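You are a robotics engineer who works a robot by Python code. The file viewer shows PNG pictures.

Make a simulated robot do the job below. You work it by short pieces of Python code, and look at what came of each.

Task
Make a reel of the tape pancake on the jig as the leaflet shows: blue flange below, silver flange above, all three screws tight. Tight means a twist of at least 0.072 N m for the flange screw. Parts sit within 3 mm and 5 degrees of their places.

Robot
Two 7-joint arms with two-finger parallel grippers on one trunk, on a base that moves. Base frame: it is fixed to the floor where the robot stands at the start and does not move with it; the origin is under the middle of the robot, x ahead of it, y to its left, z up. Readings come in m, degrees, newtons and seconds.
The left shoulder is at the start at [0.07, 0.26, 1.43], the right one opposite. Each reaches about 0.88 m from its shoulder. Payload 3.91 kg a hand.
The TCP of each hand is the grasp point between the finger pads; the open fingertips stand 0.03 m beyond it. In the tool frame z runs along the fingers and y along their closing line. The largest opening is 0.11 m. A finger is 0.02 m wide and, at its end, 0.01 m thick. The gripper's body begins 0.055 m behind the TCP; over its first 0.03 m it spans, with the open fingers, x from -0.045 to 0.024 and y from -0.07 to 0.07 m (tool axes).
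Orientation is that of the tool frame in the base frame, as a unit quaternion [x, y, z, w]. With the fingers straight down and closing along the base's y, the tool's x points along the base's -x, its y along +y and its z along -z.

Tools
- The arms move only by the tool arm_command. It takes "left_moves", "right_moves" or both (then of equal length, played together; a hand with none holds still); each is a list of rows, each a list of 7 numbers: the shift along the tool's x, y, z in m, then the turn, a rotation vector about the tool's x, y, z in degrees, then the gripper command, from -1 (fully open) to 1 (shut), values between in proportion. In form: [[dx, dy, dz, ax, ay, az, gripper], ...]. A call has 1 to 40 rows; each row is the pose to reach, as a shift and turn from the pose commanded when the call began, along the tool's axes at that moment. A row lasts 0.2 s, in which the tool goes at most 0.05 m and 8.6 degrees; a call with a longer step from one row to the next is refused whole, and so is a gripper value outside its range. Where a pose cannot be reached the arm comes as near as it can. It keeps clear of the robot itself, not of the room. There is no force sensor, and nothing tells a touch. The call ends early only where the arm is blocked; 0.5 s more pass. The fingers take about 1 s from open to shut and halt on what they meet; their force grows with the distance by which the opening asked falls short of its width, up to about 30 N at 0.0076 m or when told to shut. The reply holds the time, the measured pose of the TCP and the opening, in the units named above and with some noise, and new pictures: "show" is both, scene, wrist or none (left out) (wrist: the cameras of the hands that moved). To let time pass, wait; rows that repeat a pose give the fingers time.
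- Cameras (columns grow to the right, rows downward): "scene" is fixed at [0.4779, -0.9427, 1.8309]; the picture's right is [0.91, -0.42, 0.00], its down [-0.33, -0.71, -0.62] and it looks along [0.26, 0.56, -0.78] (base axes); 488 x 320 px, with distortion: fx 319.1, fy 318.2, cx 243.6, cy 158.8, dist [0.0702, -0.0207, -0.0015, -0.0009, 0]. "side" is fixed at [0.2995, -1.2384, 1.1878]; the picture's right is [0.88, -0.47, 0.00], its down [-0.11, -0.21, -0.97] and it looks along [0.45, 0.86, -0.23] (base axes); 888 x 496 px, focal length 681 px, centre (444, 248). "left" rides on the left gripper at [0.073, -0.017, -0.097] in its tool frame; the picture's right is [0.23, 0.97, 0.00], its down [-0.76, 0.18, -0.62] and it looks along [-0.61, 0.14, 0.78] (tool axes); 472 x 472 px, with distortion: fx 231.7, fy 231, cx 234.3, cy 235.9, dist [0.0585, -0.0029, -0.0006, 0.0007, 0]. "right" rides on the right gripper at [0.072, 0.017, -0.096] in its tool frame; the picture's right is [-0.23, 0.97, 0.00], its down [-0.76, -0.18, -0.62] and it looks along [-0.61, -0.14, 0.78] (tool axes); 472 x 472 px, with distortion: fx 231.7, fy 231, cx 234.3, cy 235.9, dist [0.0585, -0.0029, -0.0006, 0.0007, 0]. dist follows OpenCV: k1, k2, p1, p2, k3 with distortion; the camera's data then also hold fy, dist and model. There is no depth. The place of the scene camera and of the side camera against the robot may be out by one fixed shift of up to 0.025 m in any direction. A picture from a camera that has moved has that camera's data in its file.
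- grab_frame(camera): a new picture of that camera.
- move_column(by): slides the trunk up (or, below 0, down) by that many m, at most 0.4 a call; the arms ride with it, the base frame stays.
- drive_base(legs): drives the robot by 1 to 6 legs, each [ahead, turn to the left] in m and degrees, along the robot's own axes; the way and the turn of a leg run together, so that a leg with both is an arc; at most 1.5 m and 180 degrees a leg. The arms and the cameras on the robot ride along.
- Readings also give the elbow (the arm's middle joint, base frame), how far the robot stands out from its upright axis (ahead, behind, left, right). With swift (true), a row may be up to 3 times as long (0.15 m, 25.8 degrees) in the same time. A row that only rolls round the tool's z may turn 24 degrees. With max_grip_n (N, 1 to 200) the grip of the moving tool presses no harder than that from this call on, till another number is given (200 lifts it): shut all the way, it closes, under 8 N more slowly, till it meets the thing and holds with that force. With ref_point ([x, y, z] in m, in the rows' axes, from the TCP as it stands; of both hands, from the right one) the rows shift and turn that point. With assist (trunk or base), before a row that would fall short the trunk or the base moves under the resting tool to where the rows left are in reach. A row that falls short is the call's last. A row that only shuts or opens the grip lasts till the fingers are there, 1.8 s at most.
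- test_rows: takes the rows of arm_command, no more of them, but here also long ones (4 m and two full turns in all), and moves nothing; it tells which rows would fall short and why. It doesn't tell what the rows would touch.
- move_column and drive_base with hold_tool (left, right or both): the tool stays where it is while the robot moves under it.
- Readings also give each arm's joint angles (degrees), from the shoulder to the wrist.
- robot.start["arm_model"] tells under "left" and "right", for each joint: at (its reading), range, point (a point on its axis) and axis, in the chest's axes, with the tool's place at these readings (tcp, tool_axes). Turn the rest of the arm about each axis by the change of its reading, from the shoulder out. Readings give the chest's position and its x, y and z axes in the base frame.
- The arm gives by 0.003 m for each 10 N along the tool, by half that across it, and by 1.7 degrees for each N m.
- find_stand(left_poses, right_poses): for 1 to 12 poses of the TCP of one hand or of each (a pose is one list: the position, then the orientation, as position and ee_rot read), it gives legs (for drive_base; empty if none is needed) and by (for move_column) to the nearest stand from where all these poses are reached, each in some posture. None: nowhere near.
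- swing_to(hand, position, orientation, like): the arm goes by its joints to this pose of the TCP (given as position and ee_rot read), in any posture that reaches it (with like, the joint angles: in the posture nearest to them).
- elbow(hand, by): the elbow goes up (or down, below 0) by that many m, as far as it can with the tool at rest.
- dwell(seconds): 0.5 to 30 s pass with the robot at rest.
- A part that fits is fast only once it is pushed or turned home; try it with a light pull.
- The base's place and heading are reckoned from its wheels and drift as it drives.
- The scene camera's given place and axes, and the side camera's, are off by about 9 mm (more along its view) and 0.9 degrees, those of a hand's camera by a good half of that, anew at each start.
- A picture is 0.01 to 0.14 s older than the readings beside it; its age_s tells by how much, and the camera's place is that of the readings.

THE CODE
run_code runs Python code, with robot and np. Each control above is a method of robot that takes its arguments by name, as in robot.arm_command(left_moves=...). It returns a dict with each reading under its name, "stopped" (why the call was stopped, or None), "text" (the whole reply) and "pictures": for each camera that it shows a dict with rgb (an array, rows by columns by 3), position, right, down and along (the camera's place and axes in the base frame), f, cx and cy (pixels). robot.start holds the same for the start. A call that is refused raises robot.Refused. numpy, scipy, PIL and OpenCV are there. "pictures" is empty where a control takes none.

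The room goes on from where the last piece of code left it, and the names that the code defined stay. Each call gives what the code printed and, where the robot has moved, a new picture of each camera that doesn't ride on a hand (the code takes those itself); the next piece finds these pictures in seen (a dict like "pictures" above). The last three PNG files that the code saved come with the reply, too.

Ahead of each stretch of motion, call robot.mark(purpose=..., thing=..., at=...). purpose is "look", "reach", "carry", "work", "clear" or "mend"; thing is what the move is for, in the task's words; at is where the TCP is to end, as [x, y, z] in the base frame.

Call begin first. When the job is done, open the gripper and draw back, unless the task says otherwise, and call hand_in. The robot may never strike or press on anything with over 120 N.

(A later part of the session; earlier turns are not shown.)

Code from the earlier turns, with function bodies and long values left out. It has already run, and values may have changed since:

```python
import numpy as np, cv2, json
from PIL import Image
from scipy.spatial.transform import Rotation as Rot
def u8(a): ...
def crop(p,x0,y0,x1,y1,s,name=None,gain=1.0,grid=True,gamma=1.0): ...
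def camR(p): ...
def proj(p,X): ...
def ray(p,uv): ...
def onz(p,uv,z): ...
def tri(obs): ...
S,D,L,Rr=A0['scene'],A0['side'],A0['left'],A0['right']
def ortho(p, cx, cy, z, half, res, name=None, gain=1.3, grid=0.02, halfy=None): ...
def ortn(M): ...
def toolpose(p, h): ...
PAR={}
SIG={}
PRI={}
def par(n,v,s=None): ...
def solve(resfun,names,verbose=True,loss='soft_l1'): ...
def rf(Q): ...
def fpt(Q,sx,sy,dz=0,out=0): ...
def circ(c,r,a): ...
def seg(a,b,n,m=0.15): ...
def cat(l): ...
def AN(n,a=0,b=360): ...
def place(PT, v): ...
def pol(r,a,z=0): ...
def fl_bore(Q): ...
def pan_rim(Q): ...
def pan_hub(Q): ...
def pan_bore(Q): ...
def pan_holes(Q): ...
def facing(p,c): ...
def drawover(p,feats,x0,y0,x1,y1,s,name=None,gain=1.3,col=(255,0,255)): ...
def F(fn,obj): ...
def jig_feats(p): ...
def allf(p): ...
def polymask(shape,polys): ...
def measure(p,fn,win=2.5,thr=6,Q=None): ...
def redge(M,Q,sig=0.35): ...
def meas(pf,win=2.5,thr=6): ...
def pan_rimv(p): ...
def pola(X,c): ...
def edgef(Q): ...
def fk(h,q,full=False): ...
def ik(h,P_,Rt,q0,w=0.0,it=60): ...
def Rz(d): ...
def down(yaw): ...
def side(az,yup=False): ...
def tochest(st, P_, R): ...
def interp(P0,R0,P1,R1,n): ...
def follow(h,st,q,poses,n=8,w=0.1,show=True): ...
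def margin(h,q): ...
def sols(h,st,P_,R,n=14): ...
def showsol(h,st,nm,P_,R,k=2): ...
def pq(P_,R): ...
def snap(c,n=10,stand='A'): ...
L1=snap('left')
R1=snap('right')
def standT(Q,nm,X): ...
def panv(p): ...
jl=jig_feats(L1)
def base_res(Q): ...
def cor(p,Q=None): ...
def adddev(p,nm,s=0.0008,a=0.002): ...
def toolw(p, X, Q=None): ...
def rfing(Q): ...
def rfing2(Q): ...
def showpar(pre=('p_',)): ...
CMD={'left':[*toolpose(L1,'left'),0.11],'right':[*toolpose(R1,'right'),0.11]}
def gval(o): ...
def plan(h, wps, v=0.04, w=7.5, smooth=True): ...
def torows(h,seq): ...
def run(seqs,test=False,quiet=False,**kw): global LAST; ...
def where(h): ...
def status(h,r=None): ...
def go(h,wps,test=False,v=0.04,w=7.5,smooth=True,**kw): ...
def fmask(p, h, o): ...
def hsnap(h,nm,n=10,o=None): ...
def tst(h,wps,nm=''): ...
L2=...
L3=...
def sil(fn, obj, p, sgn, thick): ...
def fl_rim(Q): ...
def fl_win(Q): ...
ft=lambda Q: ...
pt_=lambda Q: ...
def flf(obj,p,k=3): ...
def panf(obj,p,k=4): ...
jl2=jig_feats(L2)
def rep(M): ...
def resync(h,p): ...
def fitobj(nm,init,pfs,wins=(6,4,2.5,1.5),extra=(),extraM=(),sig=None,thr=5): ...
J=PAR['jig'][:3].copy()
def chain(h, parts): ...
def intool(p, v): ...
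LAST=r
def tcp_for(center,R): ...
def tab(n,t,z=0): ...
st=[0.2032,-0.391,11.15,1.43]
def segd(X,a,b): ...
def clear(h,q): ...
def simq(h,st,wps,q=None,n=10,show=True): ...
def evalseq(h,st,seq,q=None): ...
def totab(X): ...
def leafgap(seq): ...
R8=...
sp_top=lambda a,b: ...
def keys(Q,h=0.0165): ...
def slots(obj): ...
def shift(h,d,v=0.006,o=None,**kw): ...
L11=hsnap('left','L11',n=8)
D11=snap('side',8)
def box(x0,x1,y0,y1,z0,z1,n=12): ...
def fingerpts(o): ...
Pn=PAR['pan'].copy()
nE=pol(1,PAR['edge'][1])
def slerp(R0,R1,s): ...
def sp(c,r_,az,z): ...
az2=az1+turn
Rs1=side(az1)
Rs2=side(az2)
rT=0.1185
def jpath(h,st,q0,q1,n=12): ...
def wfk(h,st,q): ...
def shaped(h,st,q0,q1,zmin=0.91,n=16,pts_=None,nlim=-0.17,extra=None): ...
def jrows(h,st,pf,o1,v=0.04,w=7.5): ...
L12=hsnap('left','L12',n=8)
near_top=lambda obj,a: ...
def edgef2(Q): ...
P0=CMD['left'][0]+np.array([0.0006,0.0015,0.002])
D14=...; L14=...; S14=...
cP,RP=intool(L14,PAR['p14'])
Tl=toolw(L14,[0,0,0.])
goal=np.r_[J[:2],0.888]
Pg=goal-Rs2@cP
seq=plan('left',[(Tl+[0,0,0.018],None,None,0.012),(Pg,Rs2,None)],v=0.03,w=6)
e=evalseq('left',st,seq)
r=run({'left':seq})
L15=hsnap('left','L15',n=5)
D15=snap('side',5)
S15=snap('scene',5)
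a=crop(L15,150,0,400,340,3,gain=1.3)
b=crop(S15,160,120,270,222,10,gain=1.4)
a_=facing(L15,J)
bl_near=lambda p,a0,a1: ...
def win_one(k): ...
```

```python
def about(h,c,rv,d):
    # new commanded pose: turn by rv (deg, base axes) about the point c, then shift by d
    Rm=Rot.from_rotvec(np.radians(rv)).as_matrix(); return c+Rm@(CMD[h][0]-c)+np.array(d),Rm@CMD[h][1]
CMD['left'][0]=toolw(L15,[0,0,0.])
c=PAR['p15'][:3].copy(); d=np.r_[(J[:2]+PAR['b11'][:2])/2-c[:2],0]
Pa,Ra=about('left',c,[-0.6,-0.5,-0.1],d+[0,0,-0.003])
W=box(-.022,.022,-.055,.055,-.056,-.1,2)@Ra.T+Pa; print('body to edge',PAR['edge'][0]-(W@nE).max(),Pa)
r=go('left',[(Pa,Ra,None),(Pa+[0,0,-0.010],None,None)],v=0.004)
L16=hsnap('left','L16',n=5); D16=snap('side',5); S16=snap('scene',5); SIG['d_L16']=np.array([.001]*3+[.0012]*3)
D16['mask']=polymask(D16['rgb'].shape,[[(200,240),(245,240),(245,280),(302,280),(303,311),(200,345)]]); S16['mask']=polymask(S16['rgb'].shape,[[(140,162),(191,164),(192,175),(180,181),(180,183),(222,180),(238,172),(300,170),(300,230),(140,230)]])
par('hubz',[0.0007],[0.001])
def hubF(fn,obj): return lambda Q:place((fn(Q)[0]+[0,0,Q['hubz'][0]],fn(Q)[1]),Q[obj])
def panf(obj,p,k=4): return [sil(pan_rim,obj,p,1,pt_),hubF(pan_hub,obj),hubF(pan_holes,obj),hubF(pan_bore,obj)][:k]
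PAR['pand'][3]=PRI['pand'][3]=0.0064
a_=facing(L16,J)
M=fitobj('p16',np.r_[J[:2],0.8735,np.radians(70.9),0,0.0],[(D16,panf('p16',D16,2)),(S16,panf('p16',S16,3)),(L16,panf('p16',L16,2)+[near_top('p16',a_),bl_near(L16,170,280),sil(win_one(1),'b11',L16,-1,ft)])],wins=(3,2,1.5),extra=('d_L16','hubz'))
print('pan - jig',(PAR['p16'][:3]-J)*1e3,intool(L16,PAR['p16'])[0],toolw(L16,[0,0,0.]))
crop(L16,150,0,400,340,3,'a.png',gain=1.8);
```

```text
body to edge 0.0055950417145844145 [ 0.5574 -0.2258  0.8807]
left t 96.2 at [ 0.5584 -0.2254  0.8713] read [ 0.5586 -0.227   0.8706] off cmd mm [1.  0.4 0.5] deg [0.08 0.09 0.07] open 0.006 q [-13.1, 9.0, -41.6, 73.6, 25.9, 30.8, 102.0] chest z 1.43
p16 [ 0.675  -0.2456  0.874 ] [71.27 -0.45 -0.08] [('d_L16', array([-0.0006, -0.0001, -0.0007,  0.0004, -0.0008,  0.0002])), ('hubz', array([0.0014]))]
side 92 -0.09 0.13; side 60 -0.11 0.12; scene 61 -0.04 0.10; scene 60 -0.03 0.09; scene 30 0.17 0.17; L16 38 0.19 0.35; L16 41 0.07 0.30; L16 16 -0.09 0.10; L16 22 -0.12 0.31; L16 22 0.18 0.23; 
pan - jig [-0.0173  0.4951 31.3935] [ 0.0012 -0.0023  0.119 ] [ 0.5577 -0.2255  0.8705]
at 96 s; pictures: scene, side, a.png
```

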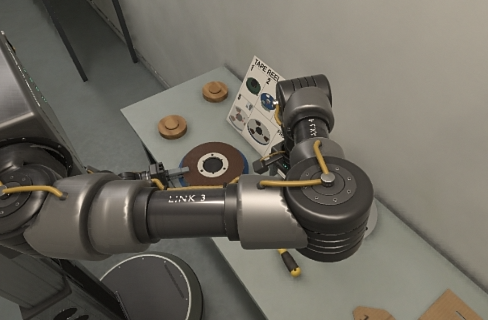

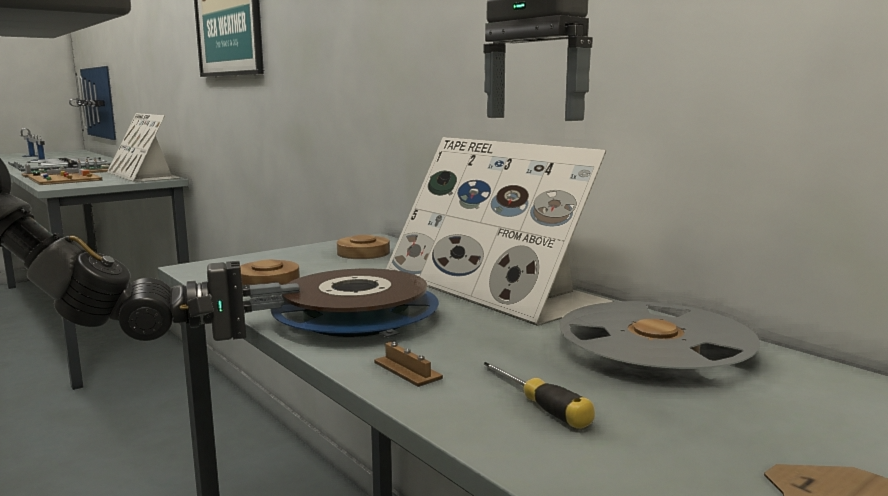

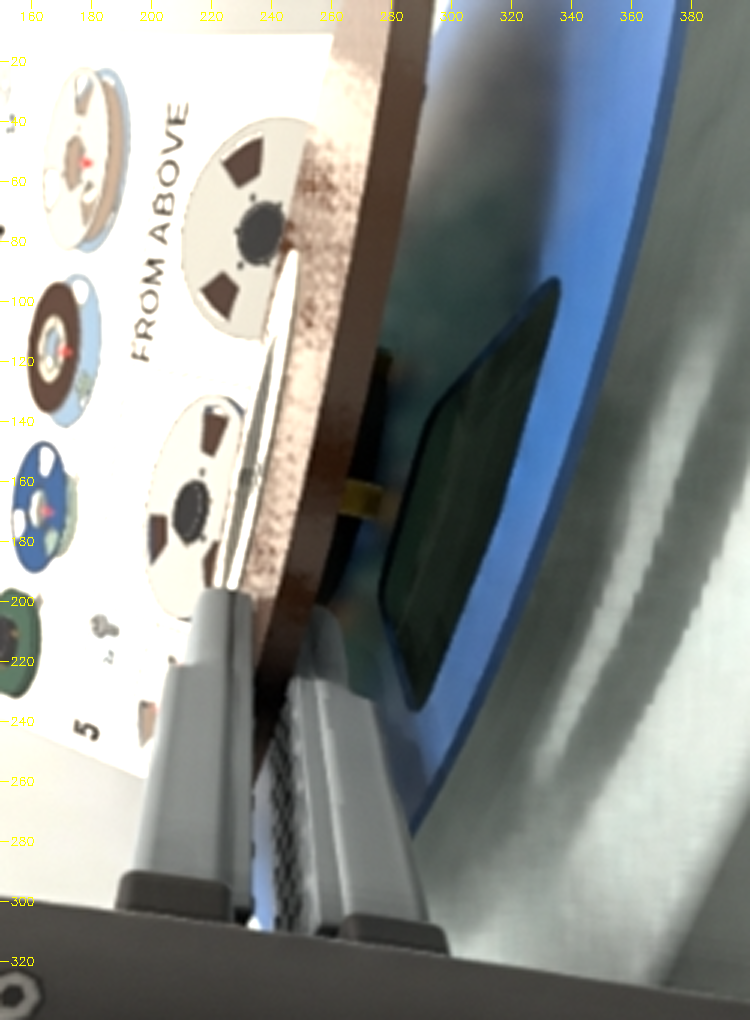

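```python
CMD['left'][0]=toolw(L16,[0,0,0.])
axp=pol(1,np.radians(az2+90))
Pb,Rb=about('left',CMD['left'][0],axp*2.5+[0.2,0,-0.25],[0,0,-0.0068])
print(Rb[:,2])
r=go('left',[(Pb,Rb,None)],v=0.0014)
L17=hsnap('left','L17',n=5); D17=snap('side',5); S17=snap('scene',5); SIG['d_L17']=np.array([.001]*3+[.0012]*3)
D17['mask']=polymask(D17['rgb'].shape,[[(200,240),(245,240),(245,284),(302,284),(303,317),(200,350)],[(330,278),(380,278),(380,297),(330,297)]]); S17['mask']=S16['mask']
a_=facing(L17,J)
M=fitobj('p17',np.r_[J[:2],0.862,np.radians(70.9),axp[:2]*np.radians(2.5)],[(D17,panf('p17',D17,2)),(S17,panf('p17',S17,3)),(L17,panf('p17',L17,1)+[near_top('p17',a_),bl_near(L17,170,280)])],wins=(3,2,1.5),extra=('d_L17',))
print('pan - jig',(PAR['p17'][:3]-J)*1e3,intool(L17,PAR['p17'])[0],toolw(L17,[0,0,0.]))
crop(L17,150,0,400,340,3,'a.png',gain=1.5);crop(D17,220,250,460,350,6,'b.png',gain=1.5);
```

```text
[ 0.9858 -0.1646 -0.0339]
left t 97.9 at [ 0.557  -0.2261  0.8641] read [ 0.5586 -0.2253  0.8648] off cmd mm [-0.7 -0.6  0.4] deg [-0.38 -0.11  0.26] open 0.006 q [-13.2, 9.2, -41.6, 74.2, 25.4, 28.3, 101.7] chest z 1.43
p17 [ 0.6749 -0.246   0.8633] [70.58 -0.12  2.14] [('d_L17', array([ 0.0009,  0.0001,  0.0002,  0.0014, -0.0003, -0.    ]))]
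side 91 -0.08 0.13; side 44 -0.12 0.12; scene 51 -0.65 0.65; scene 60 -0.01 0.09; scene 29 0.12 0.15; L17 45 0.08 0.25; L17 16 -0.01 0.10; L17 19 -0.04 0.14; 
pan - jig [-0.1596  0.1094 20.6752] [ 0.001  -0.0026  0.1186] [ 0.5579 -0.2259  0.8643]
at 98 s; pictures: scene, side, a.png, b.png
```

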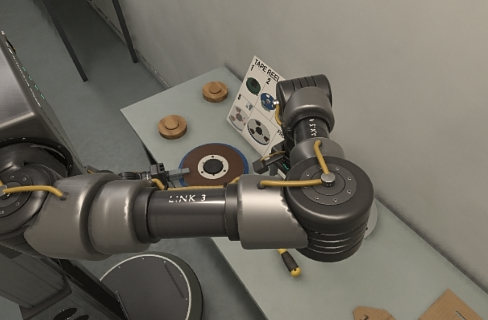

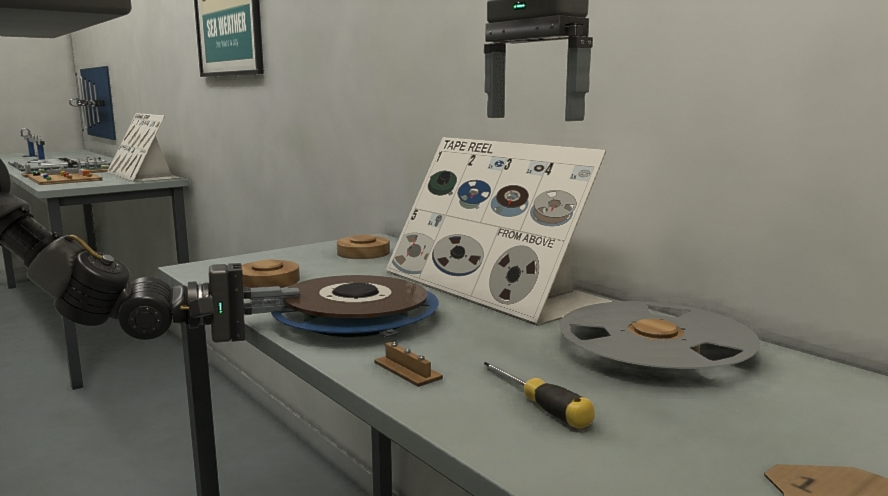

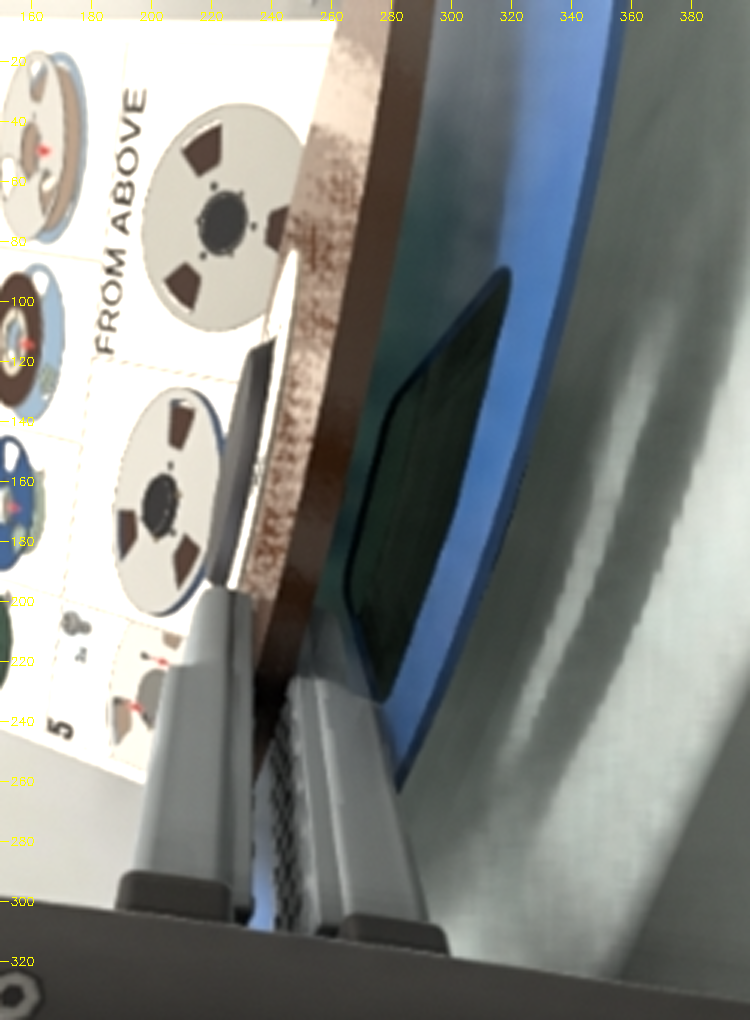

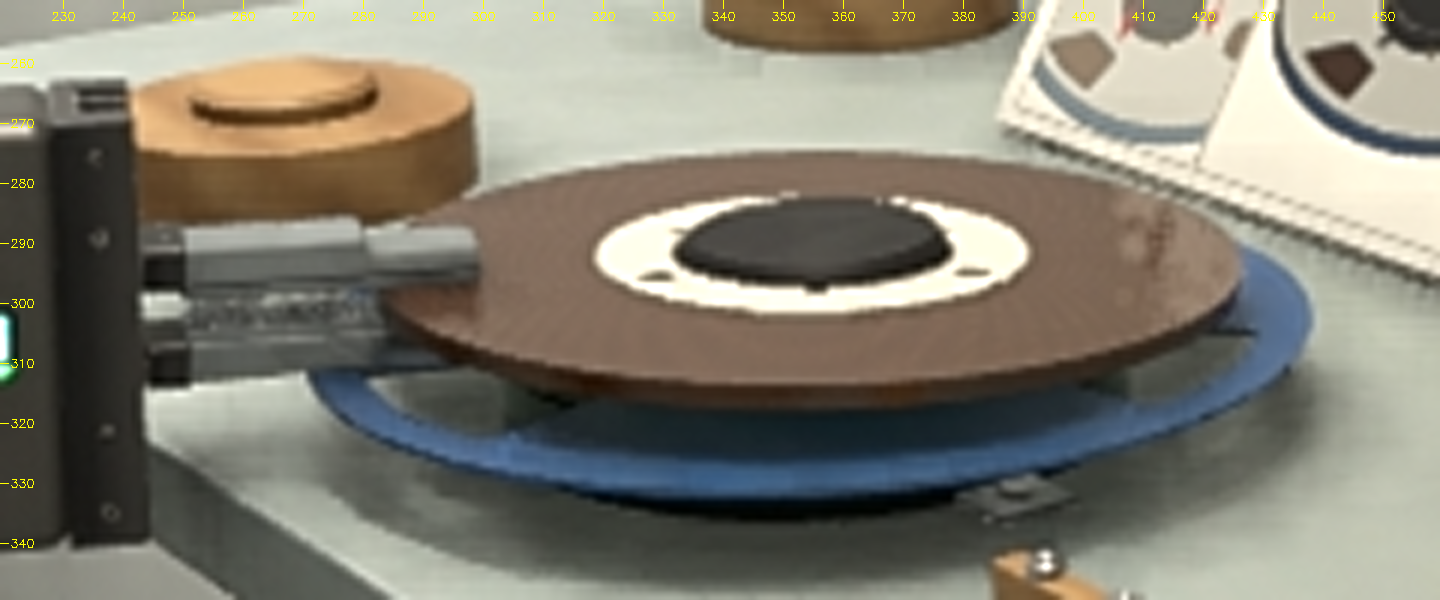

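```python
P0=CMD['left'][0].copy(); bk=-pol(1,np.radians(az2))
robot.mark(purpose='clear',thing='tape pancake',at=[float(x) for x in P0+0.06*bk])
seq=[(P0+[0,0,0.0008],Rb,0.0105)]*2
sv=list(CMD['left']); CMD['left']=list(seq[-1])
seq+=plan('left',[(P0+0.017*bk+[0,0,0.0008],None,0.0105,0.005),(P0+0.024*bk+[0,0,-0.0018],None,0.0105,0.0025),(P0+0.030*bk+[0,0,-0.0018],None,0.0105,0.003),(P0+0.06*bk+[0,0,0.004],None,0.0105,0.012)])
CMD['left']=sv
r=run({'left':seq})
L18=hsnap('left','L18',n=6); D18=snap('side',8); S18=snap('scene',8); SIG['d_L18']=np.array([.001]*3+[.0012]*3)
D18['mask']=polymask(D18['rgb'].shape,[[(200,240),(270,280),(270,317),(200,350)],[(330,278),(380,278),(380,303),(330,303)]]); S18['mask']=polymask(S18['rgb'].shape,[[(140,184),(180,184),(222,180),(238,172),(300,170),(300,230),(140,230)]])
a_=facing(L18,J)
M=fitobj('p18',np.r_[J[:2],0.853,np.radians(70.9),0,0],[(D18,panf('p18',D18,2)),(S18,panf('p18',S18,3)),(L18,panf('p18',L18,1)+[near_top('p18',a_),bl_near(L18,140,250)])],wins=(4,3,2,1.5),extra=('d_L18',))
print('pan - jig',(PAR['p18'][:3]-J)*1e3)
crop(L18,150,0,400,340,3,'a.png',gain=1.3);crop(D18,220,250,460,350,6,'b.png',gain=1.3);
```

```text
left t 101.7 at [ 0.499  -0.2165  0.8687] read [ 0.499  -0.218   0.8688] off cmd mm [ 0.5 -0.6  0.9] deg [0.02 0.3  0.31] open 0.01 q [-19.8, 13.3, -43.3, 79.6, 28.6, 29.9, 101.9] chest z 1.4291
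p18 [ 0.6747 -0.2454  0.8524] [70.97  0.16 -0.27] [('d_L18', array([-0.0031,  0.0001, -0.0008,  0.0003, -0.0025, -0.0001]))]
side 99 0.05 0.24; side 44 -0.02 0.14; scene 60 0.06 0.13; scene 60 -0.03 0.09; scene 28 0.28 0.28; L18 48 0.10 0.16; L18 26 -0.23 0.23; L18 22 0.54 0.54; 
pan - jig [-0.301   0.7228  9.8117]
at 102 s; pictures: scene, side, a.png, b.png
```

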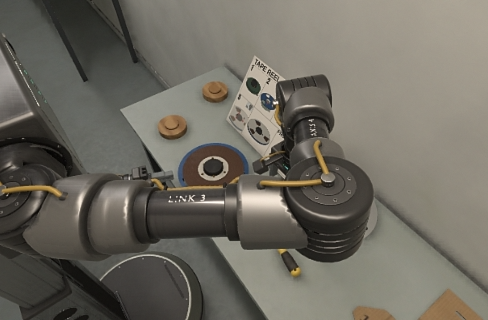

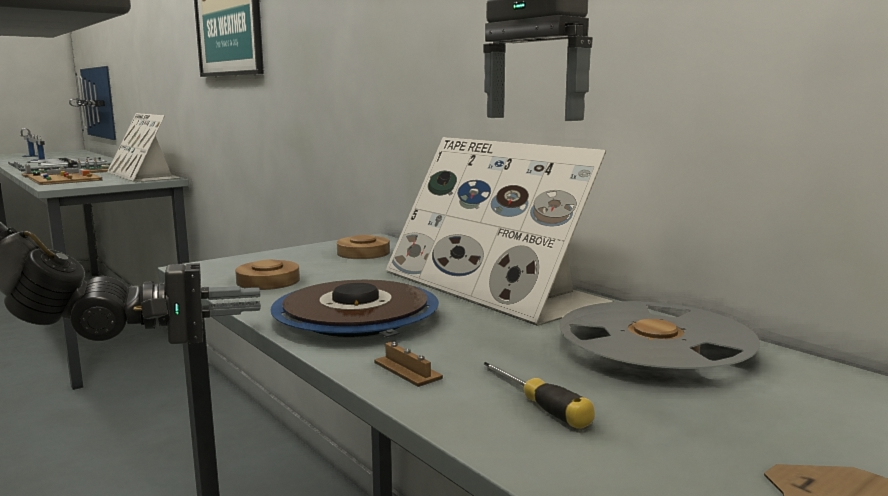

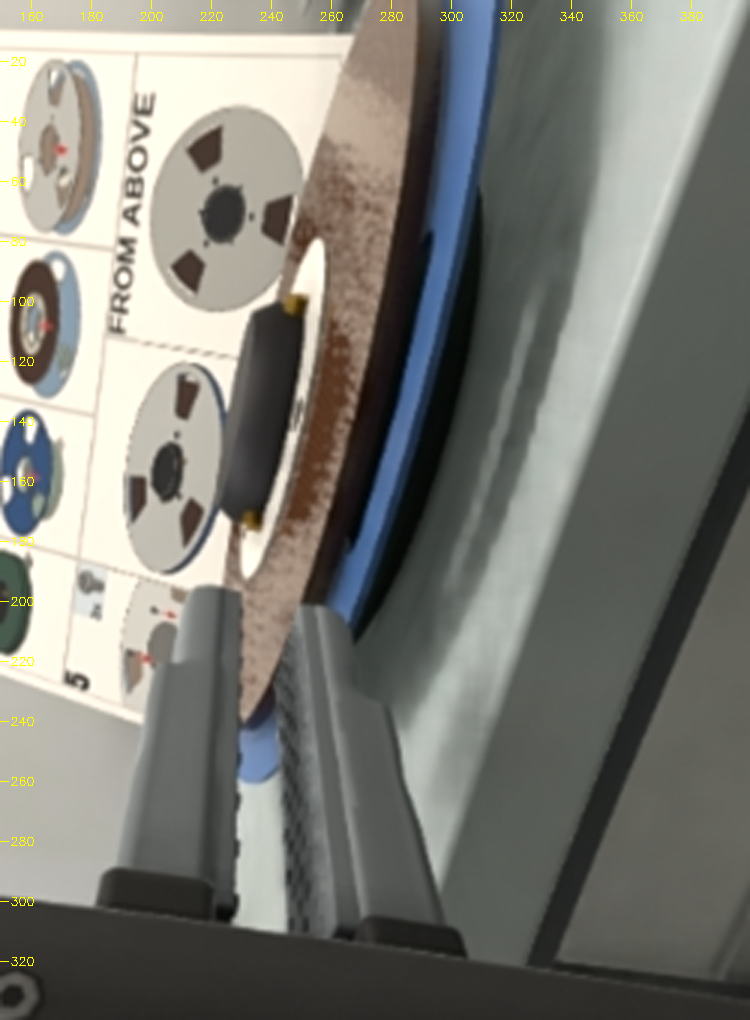

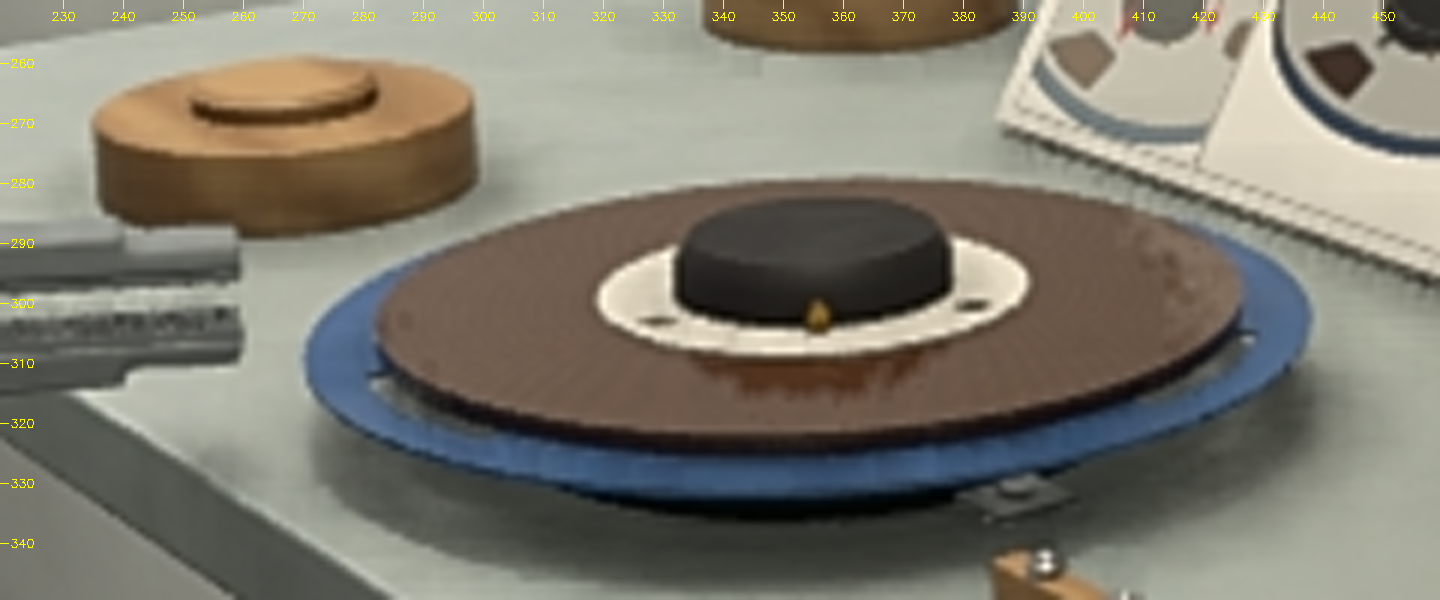

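```python
Sv=PAR['silv'].copy(); aS=np.degrees(Sv[3])+240; yS=aS-90
gS=np.r_[Sv[:2],0]+pol(0.094,np.radians(aS)); print(Sv,aS,gS)
cS=np.array([0,-0.094,0.0233]); RS2=down(100.9)
for cz in (1.385,1.36):
    st=[0.2032,-0.391,11.15,cz]; print(cz)
    simq('right',st,[(gS+[0,0,0.905],down(yS)),(gS+[0,0,0.872],down(yS)),(gS+[0,0,0.905],down(yS)),(tab(0.10,-0.36,0.885)-down(75)@cS,down(75)),(tab(0,0,0.882)-RS2@cS,RS2),(tab(0,0,0.86)-RS2@cS,RS2)])
print(where('right'),LAST['right_position'])
```

```text
[ 0.9997 -0.576   0.8486 -1.4663] 155.98930063072117 [ 0.9138 -0.5378  0.    ]
1.385
[ 0.914 -0.538  0.905] [  73.    2. -142.   16.  -49.   40.   74.] worst 0.0000 margin 5 clear [0.174 0.142] elbow [ 0.67 -0.56  1.25]
[ 0.914 -0.538  0.872] [  69.    1. -147.   15.  -32.   48.   91.] worst 0.1038 margin 0 clear [0.162 0.135] elbow [ 0.66 -0.56  1.23]
[ 0.914 -0.538  0.905] [  74.    3. -142.   20.  -48.   39.   75.] worst 0.0887 margin 0 clear [0.163 0.136] elbow [ 0.67 -0.57  1.26]
[ 0.75  -0.556  0.908] [  77.   32. -113.   88.  -60.  -10.   82.] worst 0.0000 margin 22 clear [0.18  0.157] elbow [ 0.67 -0.74  1.3 ]
[ 0.583 -0.264  0.905] [  72.  -10. -112.   81.  -69.  -15.   92.] worst 0.0000 margin 13 clear [0.181 0.162] elbow [ 0.64 -0.47  1.26]
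[ 0.583 -0.264  0.883] [  70.  -11. -114.   77.  -66.  -15.   90.] worst 0.0000 margin 12 clear [0.181 0.163] elbow [ 0.64 -0.47  1.25]
1.36
[ 0.914 -0.538  0.905] [  77.    6. -132.   25.  -56.   31.   69.] worst 0.0000 margin 4 clear [0.178 0.15 ] elbow [ 0.68 -0.58  1.26]
[ 0.914 -0.538  0.872] [  72.    2. -146.   17.  -45.   42.   78.] worst 0.0000 margin 1 clear [0.171 0.14 ] elbow [ 0.67 -0.56  1.22]
[ 0.914 -0.538  0.905] [  77.    6. -132.   24.  -57.   31.   68.] worst 0.0000 margin 3 clear [0.172 0.141] elbow [ 0.68 -0.58  1.25]
[ 0.75  -0.556  0.908] [  77.   33. -109.   91.  -64.  -11.   83.] worst 0.0000 margin 20 clear [0.18  0.162] elbow [ 0.67 -0.75  1.28]
[ 0.583 -0.264  0.905] [  73.   -9. -109.   84.  -73.  -15.   94.] worst 0.0000 margin 11 clear [0.18  0.162] elbow [ 0.65 -0.48  1.24]
[ 0.583 -0.264  0.883] [  71.  -10. -110.   81.  -70.  -16.   92.] worst 0.0000 margin 12 clear [0.18  0.163] elbow [ 0.64 -0.47  1.23]
(array([ 0.7609, -0.6052,  1.1775]), array([[-0.9814, -0.1918, -0.0015],
       [-0.1918,  0.9814, -0.0008],
       [ 0.0016, -0.0005, -1.    ]])) [0.7609, -0.6029, 1.1767]
at 102 s; pictures: none, as the robot has not moved
```

```python
robot.mark(purpose='reach',thing='silver flange',at=[float(gS[0]),float(gS[1]),0.872])
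r=robot.move_column(by=-0.08,hold_tool='left'); LAST=r
t,R=where('right'); CMD['right']=[(t+np.array(r['right_position']))/2,R,0.11]
status('left');status('right')
st=[0.2032,-0.391,11.15,1.35]
seq=plan('right',[(gS+[-0.01,0,0.93],down(yS-3),0.022),(gS+[0,0,0.90],down(yS),0.018,0.015)],v=0.035)
r=run({'right':seq+[(gS+[0,0,0.872],down(yS),0.018)]},test=True)
if not r.get('right hand would fall short'):
    r=run({'right':seq})
    R2=hsnap('right','R2',n=8); SIG['d_R2']=np.array([.001]*3+[.0012]*3)
    drawover(R2,flf('silv',R2),0,0,472,340,3,'a.png',gain=1.1)
```

```text
left t 103.7 at [ 0.4983 -0.2171  0.8686] read [ 0.498  -0.2167  0.8688] off cmd mm [-0.2 -1.1  0.9] deg [-0.03  0.31  0.2 ] open 0.01 q [-23.5, 19.1, -45.7, 99.9, 29.8, 17.1, 96.2] chest z 1.3522
right t 103.7 at [ 0.7617 -0.6046  1.097 ] read [ 0.7602 -0.6033  1.0984] off cmd mm [ 0.7 -0.6 -0.7] deg [0. 0. 0.] open 0.11 q [99.7, 43.7, -103.3, 105.6, -81.8, 5.0, 151.5] chest z 1.3522
13 rows: every row is in reach
right t 106.8 at [ 0.9148 -0.5365  0.9005] read [ 0.9145 -0.5362  0.8996] off cmd mm [1.  1.3 0.5] deg [-0.07  0.08 -0.16] open 0.019 q [79.3, 7.3, -132.9, 29.6, -54.7, 30.4, 71.5] chest z 1.3487
at 107 s; pictures: scene, side, a.png
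```

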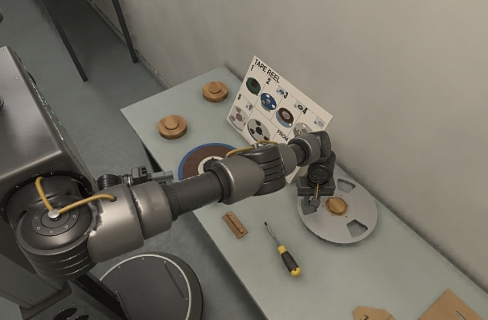

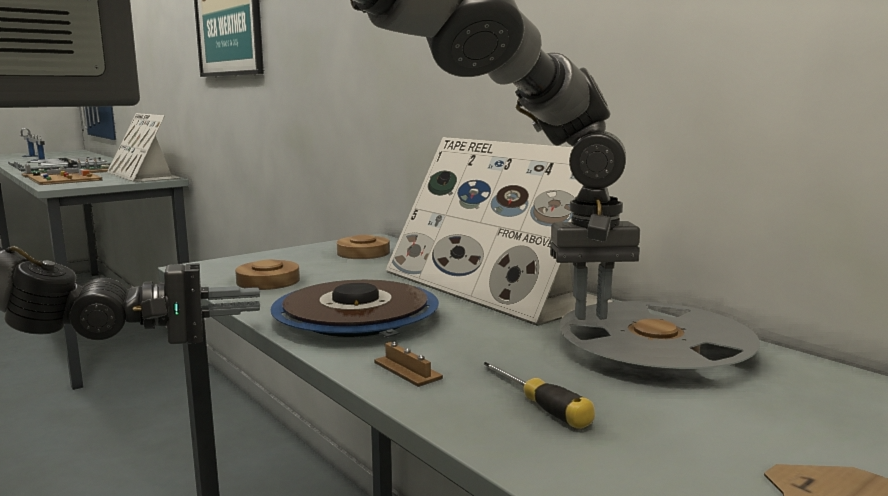

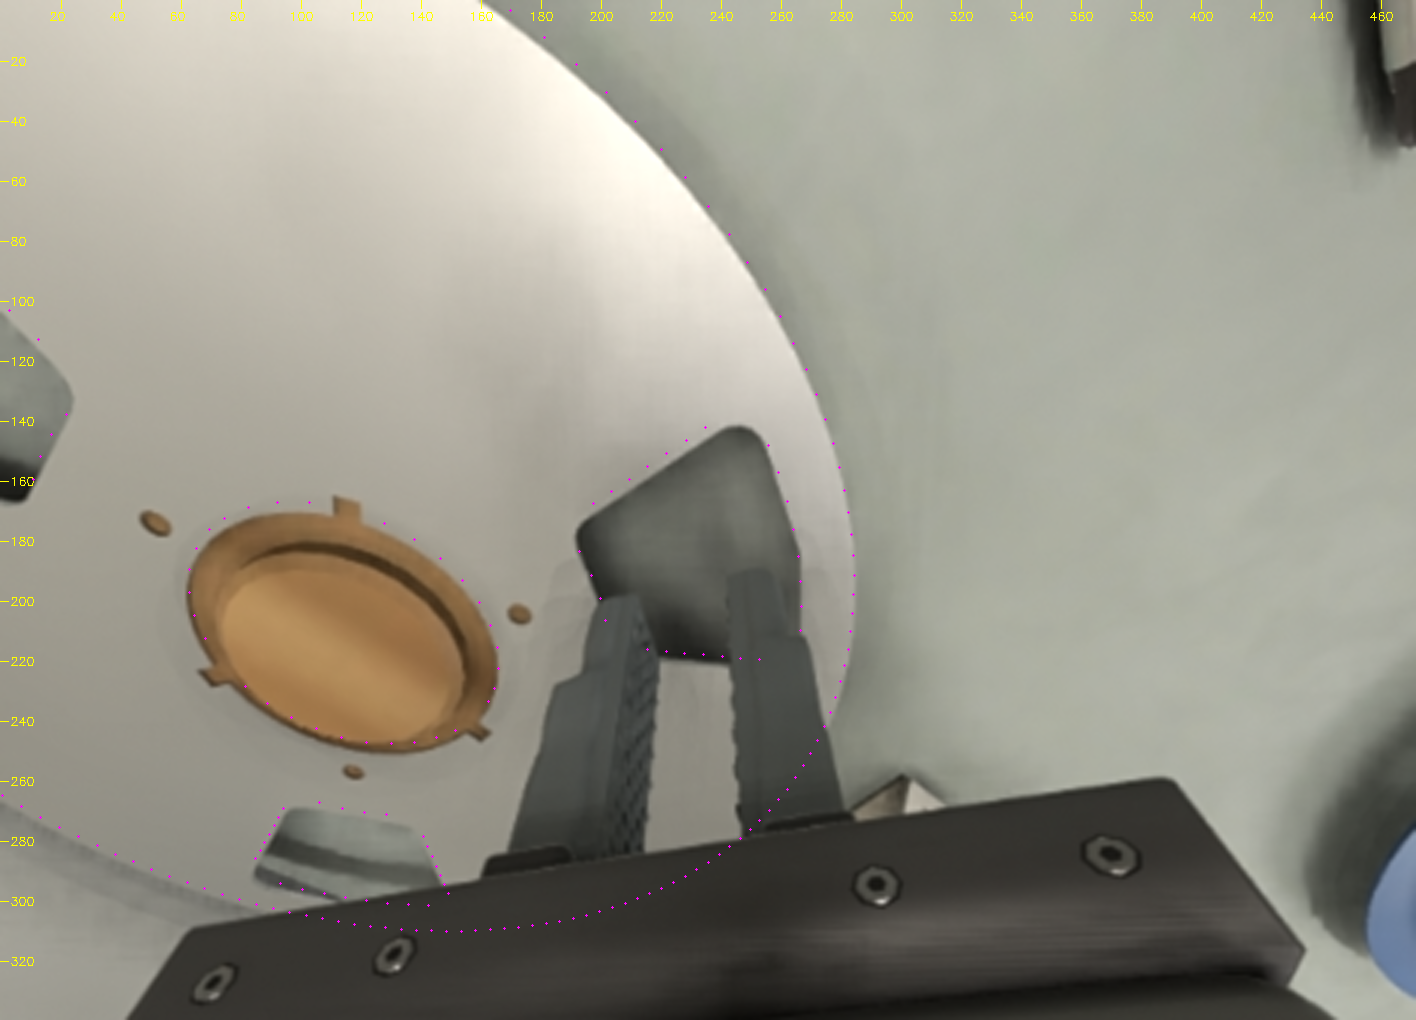

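```python
for w in (6,4,2):
    Mb=meas([(R2,flf('silv',R2))],w); solve(lambda Q:redge(Mb,Q,0.6),['d_R2'],verbose=False,loss='cauchy')
print(PAR['d_R2'])
PAR['pan'][2]-=0.0007
PFA=[(L,flf('blue',L)+panf('pan',L)+jig_feats(L)[:2]),(Rr,flf('blue',Rr,1)+panf('pan',Rr,3)+jig_feats(Rr)),
     (S,flf('blue',S,2)+flf('silv',S)+panf('pan',S,2)+jig_feats(S)),(D,flf('blue',D,1)+flf('silv',D,2)+panf('pan',D,2)+jig_feats(D)),
     (L1,flf('blue',L1)+flf('silv',L1,1)+panf('pan',L1,1)+[jl[0],jl[3]]),(R1,flf('silv',R1)+jig_feats(R1)[:3]),
     (L2,flf('blue',L2)+flf('silv',L2,1)+panf('pan',L2,1)+[jl2[0],jl2[3]]),(L3,flf('blue',L3)+panf('pan',L3,3)),
     (R2,flf('silv',R2)),(R8,flf('silv',R8)),(L11,flf('b11',L11,2)+[sp_top(0,360)]),(D11,flf('b11',D11,1)),
     (L12,panf('pan',L12,1)+[near_top('pan',facing(L12,Pn))])]
GL=['c_scene','c_side','c_left','c_right','fing','tz','jig','jigd','pan','pand','hubz','fld','flt','blue','silv','b11','b_0']+[n for n in PAR if n.startswith('p_')]+['d_'+n for n in ('L0','R0','L1','R1','L2','L3','R2','R8','L11','L12')]
def ties(Q): return np.array([(Q['blue'][2]-Q['silv'][2])/0.0004,(Q['b11'][2]-Q['jig'][2]-Q['flt'][0])/0.0003,(Q['pand'][3]-0.00635)/0.0002,*(Q['b11'][4:]/0.001)])
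for w in (2,1.3):
    MA=meas(PFA,w)
    s=solve(lambda Q:np.concatenate([base_res(Q),ties(Q),redge(MA,Q,0.6)]),GL,verbose=False,loss='cauchy')
for n in GL:
    if not n.startswith('p_'): print(n,PAR[n])
print(np.round(rfing(PAR)*.35,1),np.round(rfing2(PAR)*0.4,1)); print(ties(PAR))
rep([m for m in MA if m['p']['cam']=='right'])
print(intool(R2,PAR['silv']))
D2=snap('side',6)
a=drawover(R2,flf('silv',R2)+[toolw(R2,[[sx*.0097,sy*.0105,z] for sx in(-1,1) for sy in (-1,1) for z in(.0296,0,-.02)])],40,130,300,310,4,gain=1.1)
b=drawover(D2,[toolw(R2,fingerpts(0.019))],560,250,640,330,9,gain=1.8); Image.fromarray(np.hstack([a,b])).save('a.png')
```

```text
[-0.0008 -0.0015 -0.0018  0.     -0.0008  0.0001]
c_scene [ 0.0082  0.0102  0.0081 -0.0039 -0.0063  0.0051]
c_side [ 0.0164  0.0093  0.0049  0.0075 -0.0045  0.0033]
c_left [-0.0014 -0.0055  0.0021  0.0042 -0.      0.0026]
c_right [ 0.0027 -0.0021 -0.0133 -0.0058 -0.0002  0.0023]
fing [ 0.03    0.0097 -0.0001  0.056 ]
tz [0.8197]
jig [ 0.6753 -0.2462  0.8427  0.1902]
jigd [0.0851 0.0371 0.0329 0.0274 0.024 ]
pan [0.6031 0.0461 0.8549 0.0184]
pand [0.115  0.0573 0.0378 0.0061 0.0476 0.0048]
hubz [0.0014]
fld [0.1335 0.0684 0.1201 0.3018 0.0382 0.2707]
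flt [0.0014]
blue [0.8523 0.1814 0.8493 1.6758]
silv [ 0.9994 -0.5761  0.849  -1.4668]
b11 [ 0.6752 -0.2455  0.845   1.2363 -0.0033 -0.0008]
b_0 [ 0.0015 -0.0009  0.0002 -0.0002  0.0001  0.0038]
d_L0 [ 0.0002  0.0001  0.0005 -0.0002 -0.0001  0.0009]
d_R0 [-0.0002 -0.0001 -0.     -0.0011  0.0006 -0.0008]
d_L1 [-0.001  -0.0004  0.0005  0.0008  0.0005 -0.0001]
d_R1 [ 0.      0.001  -0.0003  0.001  -0.0001  0.0005]
d_L2 [ 0.0008  0.0002  0.001   0.0003 -0.0007  0.001 ]
d_L3 [ 0.0012 -0.0002  0.      0.0006  0.0003 -0.0007]
d_R2 [-0.001  -0.0016 -0.0009  0.     -0.0007  0.    ]
d_R8 [ 0.      0.001  -0.0002  0.0006 -0.0001  0.0002]
d_L11 [ 0.0003  0.0001 -0.001  -0.0006 -0.0007 -0.    ]
d_L12 [-0.0004  0.0001  0.0005  0.0008  0.0006  0.0001]
[-0.3 -0.2  0.4  0.1  0.2  0.1 -0.1 -0.2  0.   0.1  0.1 -0.  -0.1  0.   0.  -1.1  0.6  0.3 -0.   0.2  0.7 -0.2 -0.  -0.1 -0.1 -0.1] [ 0.1 -0.3 -0.2 -0.  -0.1 -0.4 -0.3  0.1]
[ 0.5362  2.9661 -1.1541 -3.3437 -0.8326]
R0 57 0.03 0.21; R0 43 -0.01 0.11; R0 29 -0.15 0.15; R0 20 0.10 0.10; R0 67 0.10 0.18; R0 24 0.12 0.12; R0 15 0.04 0.08; R0 34 -0.16 0.16; R1 127 0.00 0.07; R1 78 0.09 0.12; R1 30 0.02 0.25; R1 26 0.11 0.19; R1 14 -0.16 0.20; R1 4 -0.38 0.38; R2 39 0.05 0.09; R2 35 0.10 0.21; R2 30 -0.12 0.35; R8 130 -0.00 0.07; R8 78 0.08 0.11; R8 30 0.06 0.27; 
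(array([-0.0004, -0.0937,  0.0505]), array([[ 0.8649, -0.502 ,  0.0013],
       [-0.502 , -0.8649,  0.0001],
       [ 0.0011, -0.0008, -1.    ]]))
at 107 s; pictures: a.png
```

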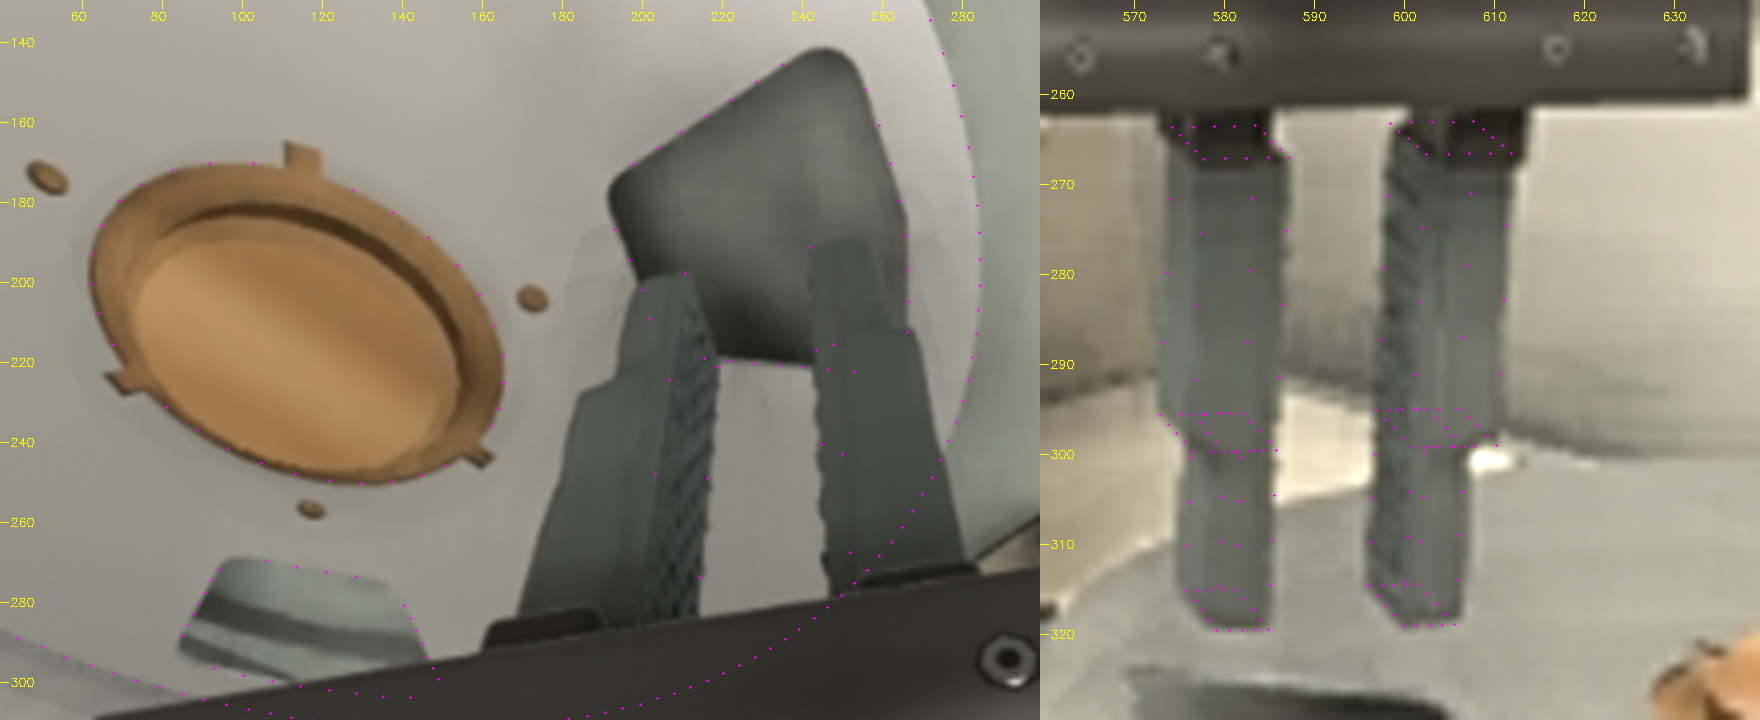

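```python
CMD['right'][0]=toolw(R2,[0,0,0.]); P0=CMD['right'][0].copy()
Pg=P0+[0,0,-0.0272]
seq=chain('right',[[(Pg,None,0.02,0.008)],('grip',0.046,3)])
r=run({'right':seq})
R3=hsnap('right','R3',n=4)
if not r['stopped'] and 0.030<r['right_opening']<0.038:
    robot.mark(purpose='carry',thing='silver flange',at=[float(x) for x in tab(0,0,0.86)-RS2@cS])
    r=shift('right',[0,0,0.02],v=0.006)
    R4=hsnap('right','R4',n=4); SIG['d_R4']=np.array([.001]*3+[.0012]*3); D4=snap('side',4)
    D4['mask']=polymask(D4['rgb'].shape,[[(550,220),(640,220),(640,275),(615,275),(612,326),(570,326),(570,275),(550,275)]])
    M=fitobj('s4',np.r_[PAR['silv'][:2],PAR['silv'][2]+0.019,PAR['silv'][3],0,0],[(R4,flf('s4',R4)),(D4,flf('s4',D4,2))],wins=(4,3,2,1.5),extra=('d_R4',))
    print(intool(R4,PAR['s4']))
    a=crop(R3,0,100,320,320,3,gain=1.1);b=crop(R4,0,100,320,320,3,gain=1.1); Image.fromarray(np.hstack([a,b])).save('a.png')
```

```text
right t 113.5 at [ 0.9131 -0.5377  0.8734] read [ 0.9134 -0.5369  0.8724] off cmd mm [-0.7  0.4  1.1] deg [-0.06  0.29 -0.06] open 0.0342 q [74.5, 3.4, -141.2, 20.4, -49.1, 38.5, 74.4] chest z 1.3487
right t 116.8 at [ 0.9127 -0.5384  0.8912] read [ 0.9125 -0.537   0.891 ] off cmd mm [-1.1 -0.3 -1.1] deg [-0.04  0.29  0.04] open 0.0342 q [77.7, 6.1, -134.1, 26.2, -54.2, 32.2, 70.8] chest z 1.3487
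s4 [ 0.9989 -0.5763  0.8671] [-83.91   0.15   0.04] [('d_R4', array([ 0.0004, -0.0004, -0.0004, -0.    , -0.    , -0.    ]))]
R4 22 -0.06 0.09; R4 15 0.09 0.14; R4 28 0.20 0.59; side 90 -0.01 0.17; side 55 0.17 0.26; 
(array([-0.0007, -0.0938,  0.023 ]), array([[ 0.8654, -0.501 ,  0.0048],
       [-0.501 , -0.8654,  0.003 ],
       [ 0.0027, -0.005 , -1.    ]]))
at 120 s; pictures: scene, side, a.png
```

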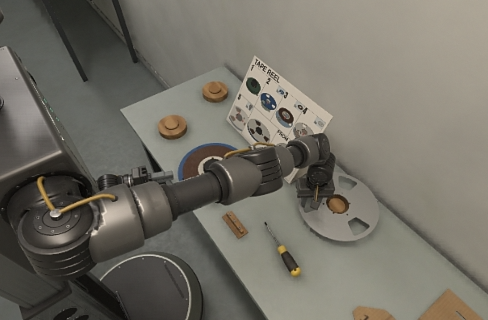

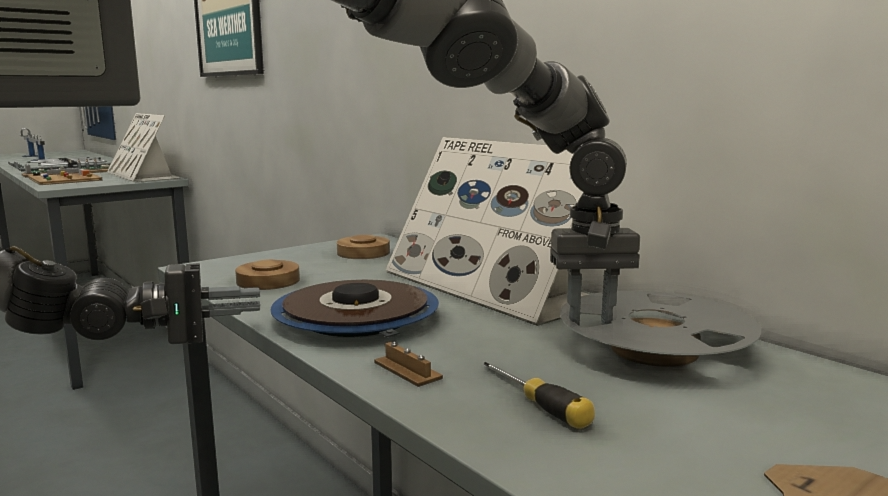

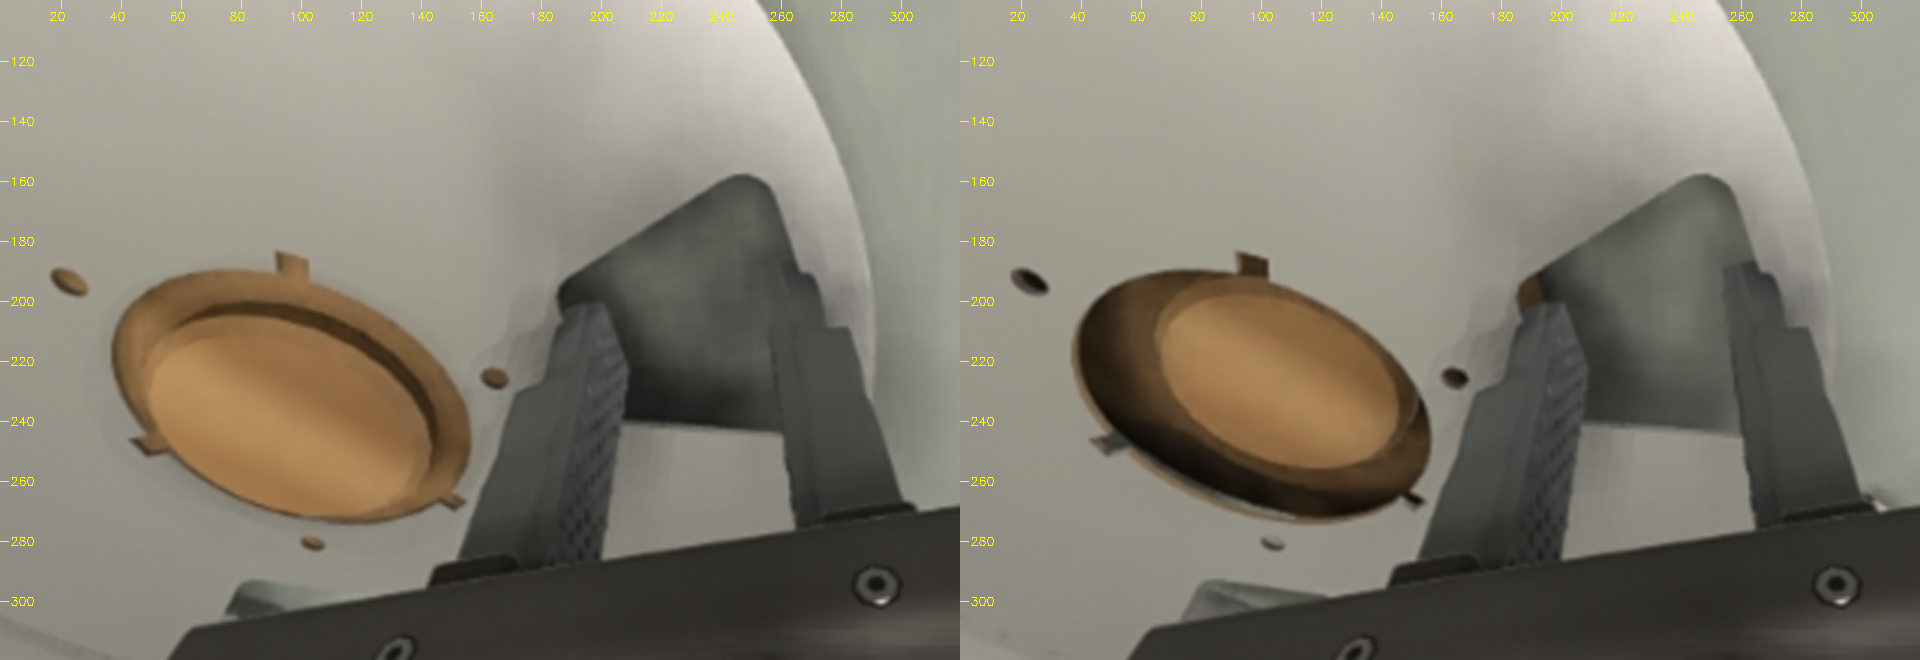

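```python
J=PAR['jig'][:3].copy(); JC=np.r_[0.675,-0.2457,J[2]]
cS,RSt=intool(R4,PAR['s4']); CMD['right'][0]=toolw(R4,[0,0,0.])
yaw_now=np.degrees(np.arctan2(CMD['right'][1][1,1],CMD['right'][1][0,1]))-90
RS2=down(yaw_now+190.9-(np.degrees(PAR['s4'][3])+240)); print(yaw_now)
cT=cS
w=[(CMD['right'][0]+[-0.012,0,0.016],None,None,0.012),(tab(0.10,-0.36,0.886)-down(76)@cS,down(76),None),(np.r_[JC[:2],0.882]-RS2@cS,RS2,None)]
seq=plan('right',w,v=0.035,w=7); print('leaflet gap',leafgap(seq))
r=run({'right':seq+[(seq[-1][0]-[0,0,0.022],RS2,0.046)]},test=True)
if not r.get('right hand would fall short'):
    r=run({'right':seq})
    R5=hsnap('right','R5',n=5); D5=snap('side',5); L19=hsnap('left','L19',n=5)
    for p in (R5,L19): SIG['d_'+p['dev']]=np.array([.001]*3+[.0012]*3)
    crop(R5,0,100,320,320,4,'a.png',gain=1.1);crop(D5,230,220,460,345,6,'b.png',gain=1.3)
```

```text
65.98930063072117
leaflet gap 0.034193714004514014
20 rows: every row is in reach
right t 126.7 at [ 0.5834 -0.2639  0.9048] read [ 0.5832 -0.2623  0.906 ] off cmd mm [ 0.4  0.1 -0.2] deg [0.03 0.44 0.07] open 0.0342 q [78.4, -10.6, -113.8, 86.7, -67.6, -9.8, 97.9] chest z 1.3502
at 133 s; pictures: scene, side, a.png, b.png
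```

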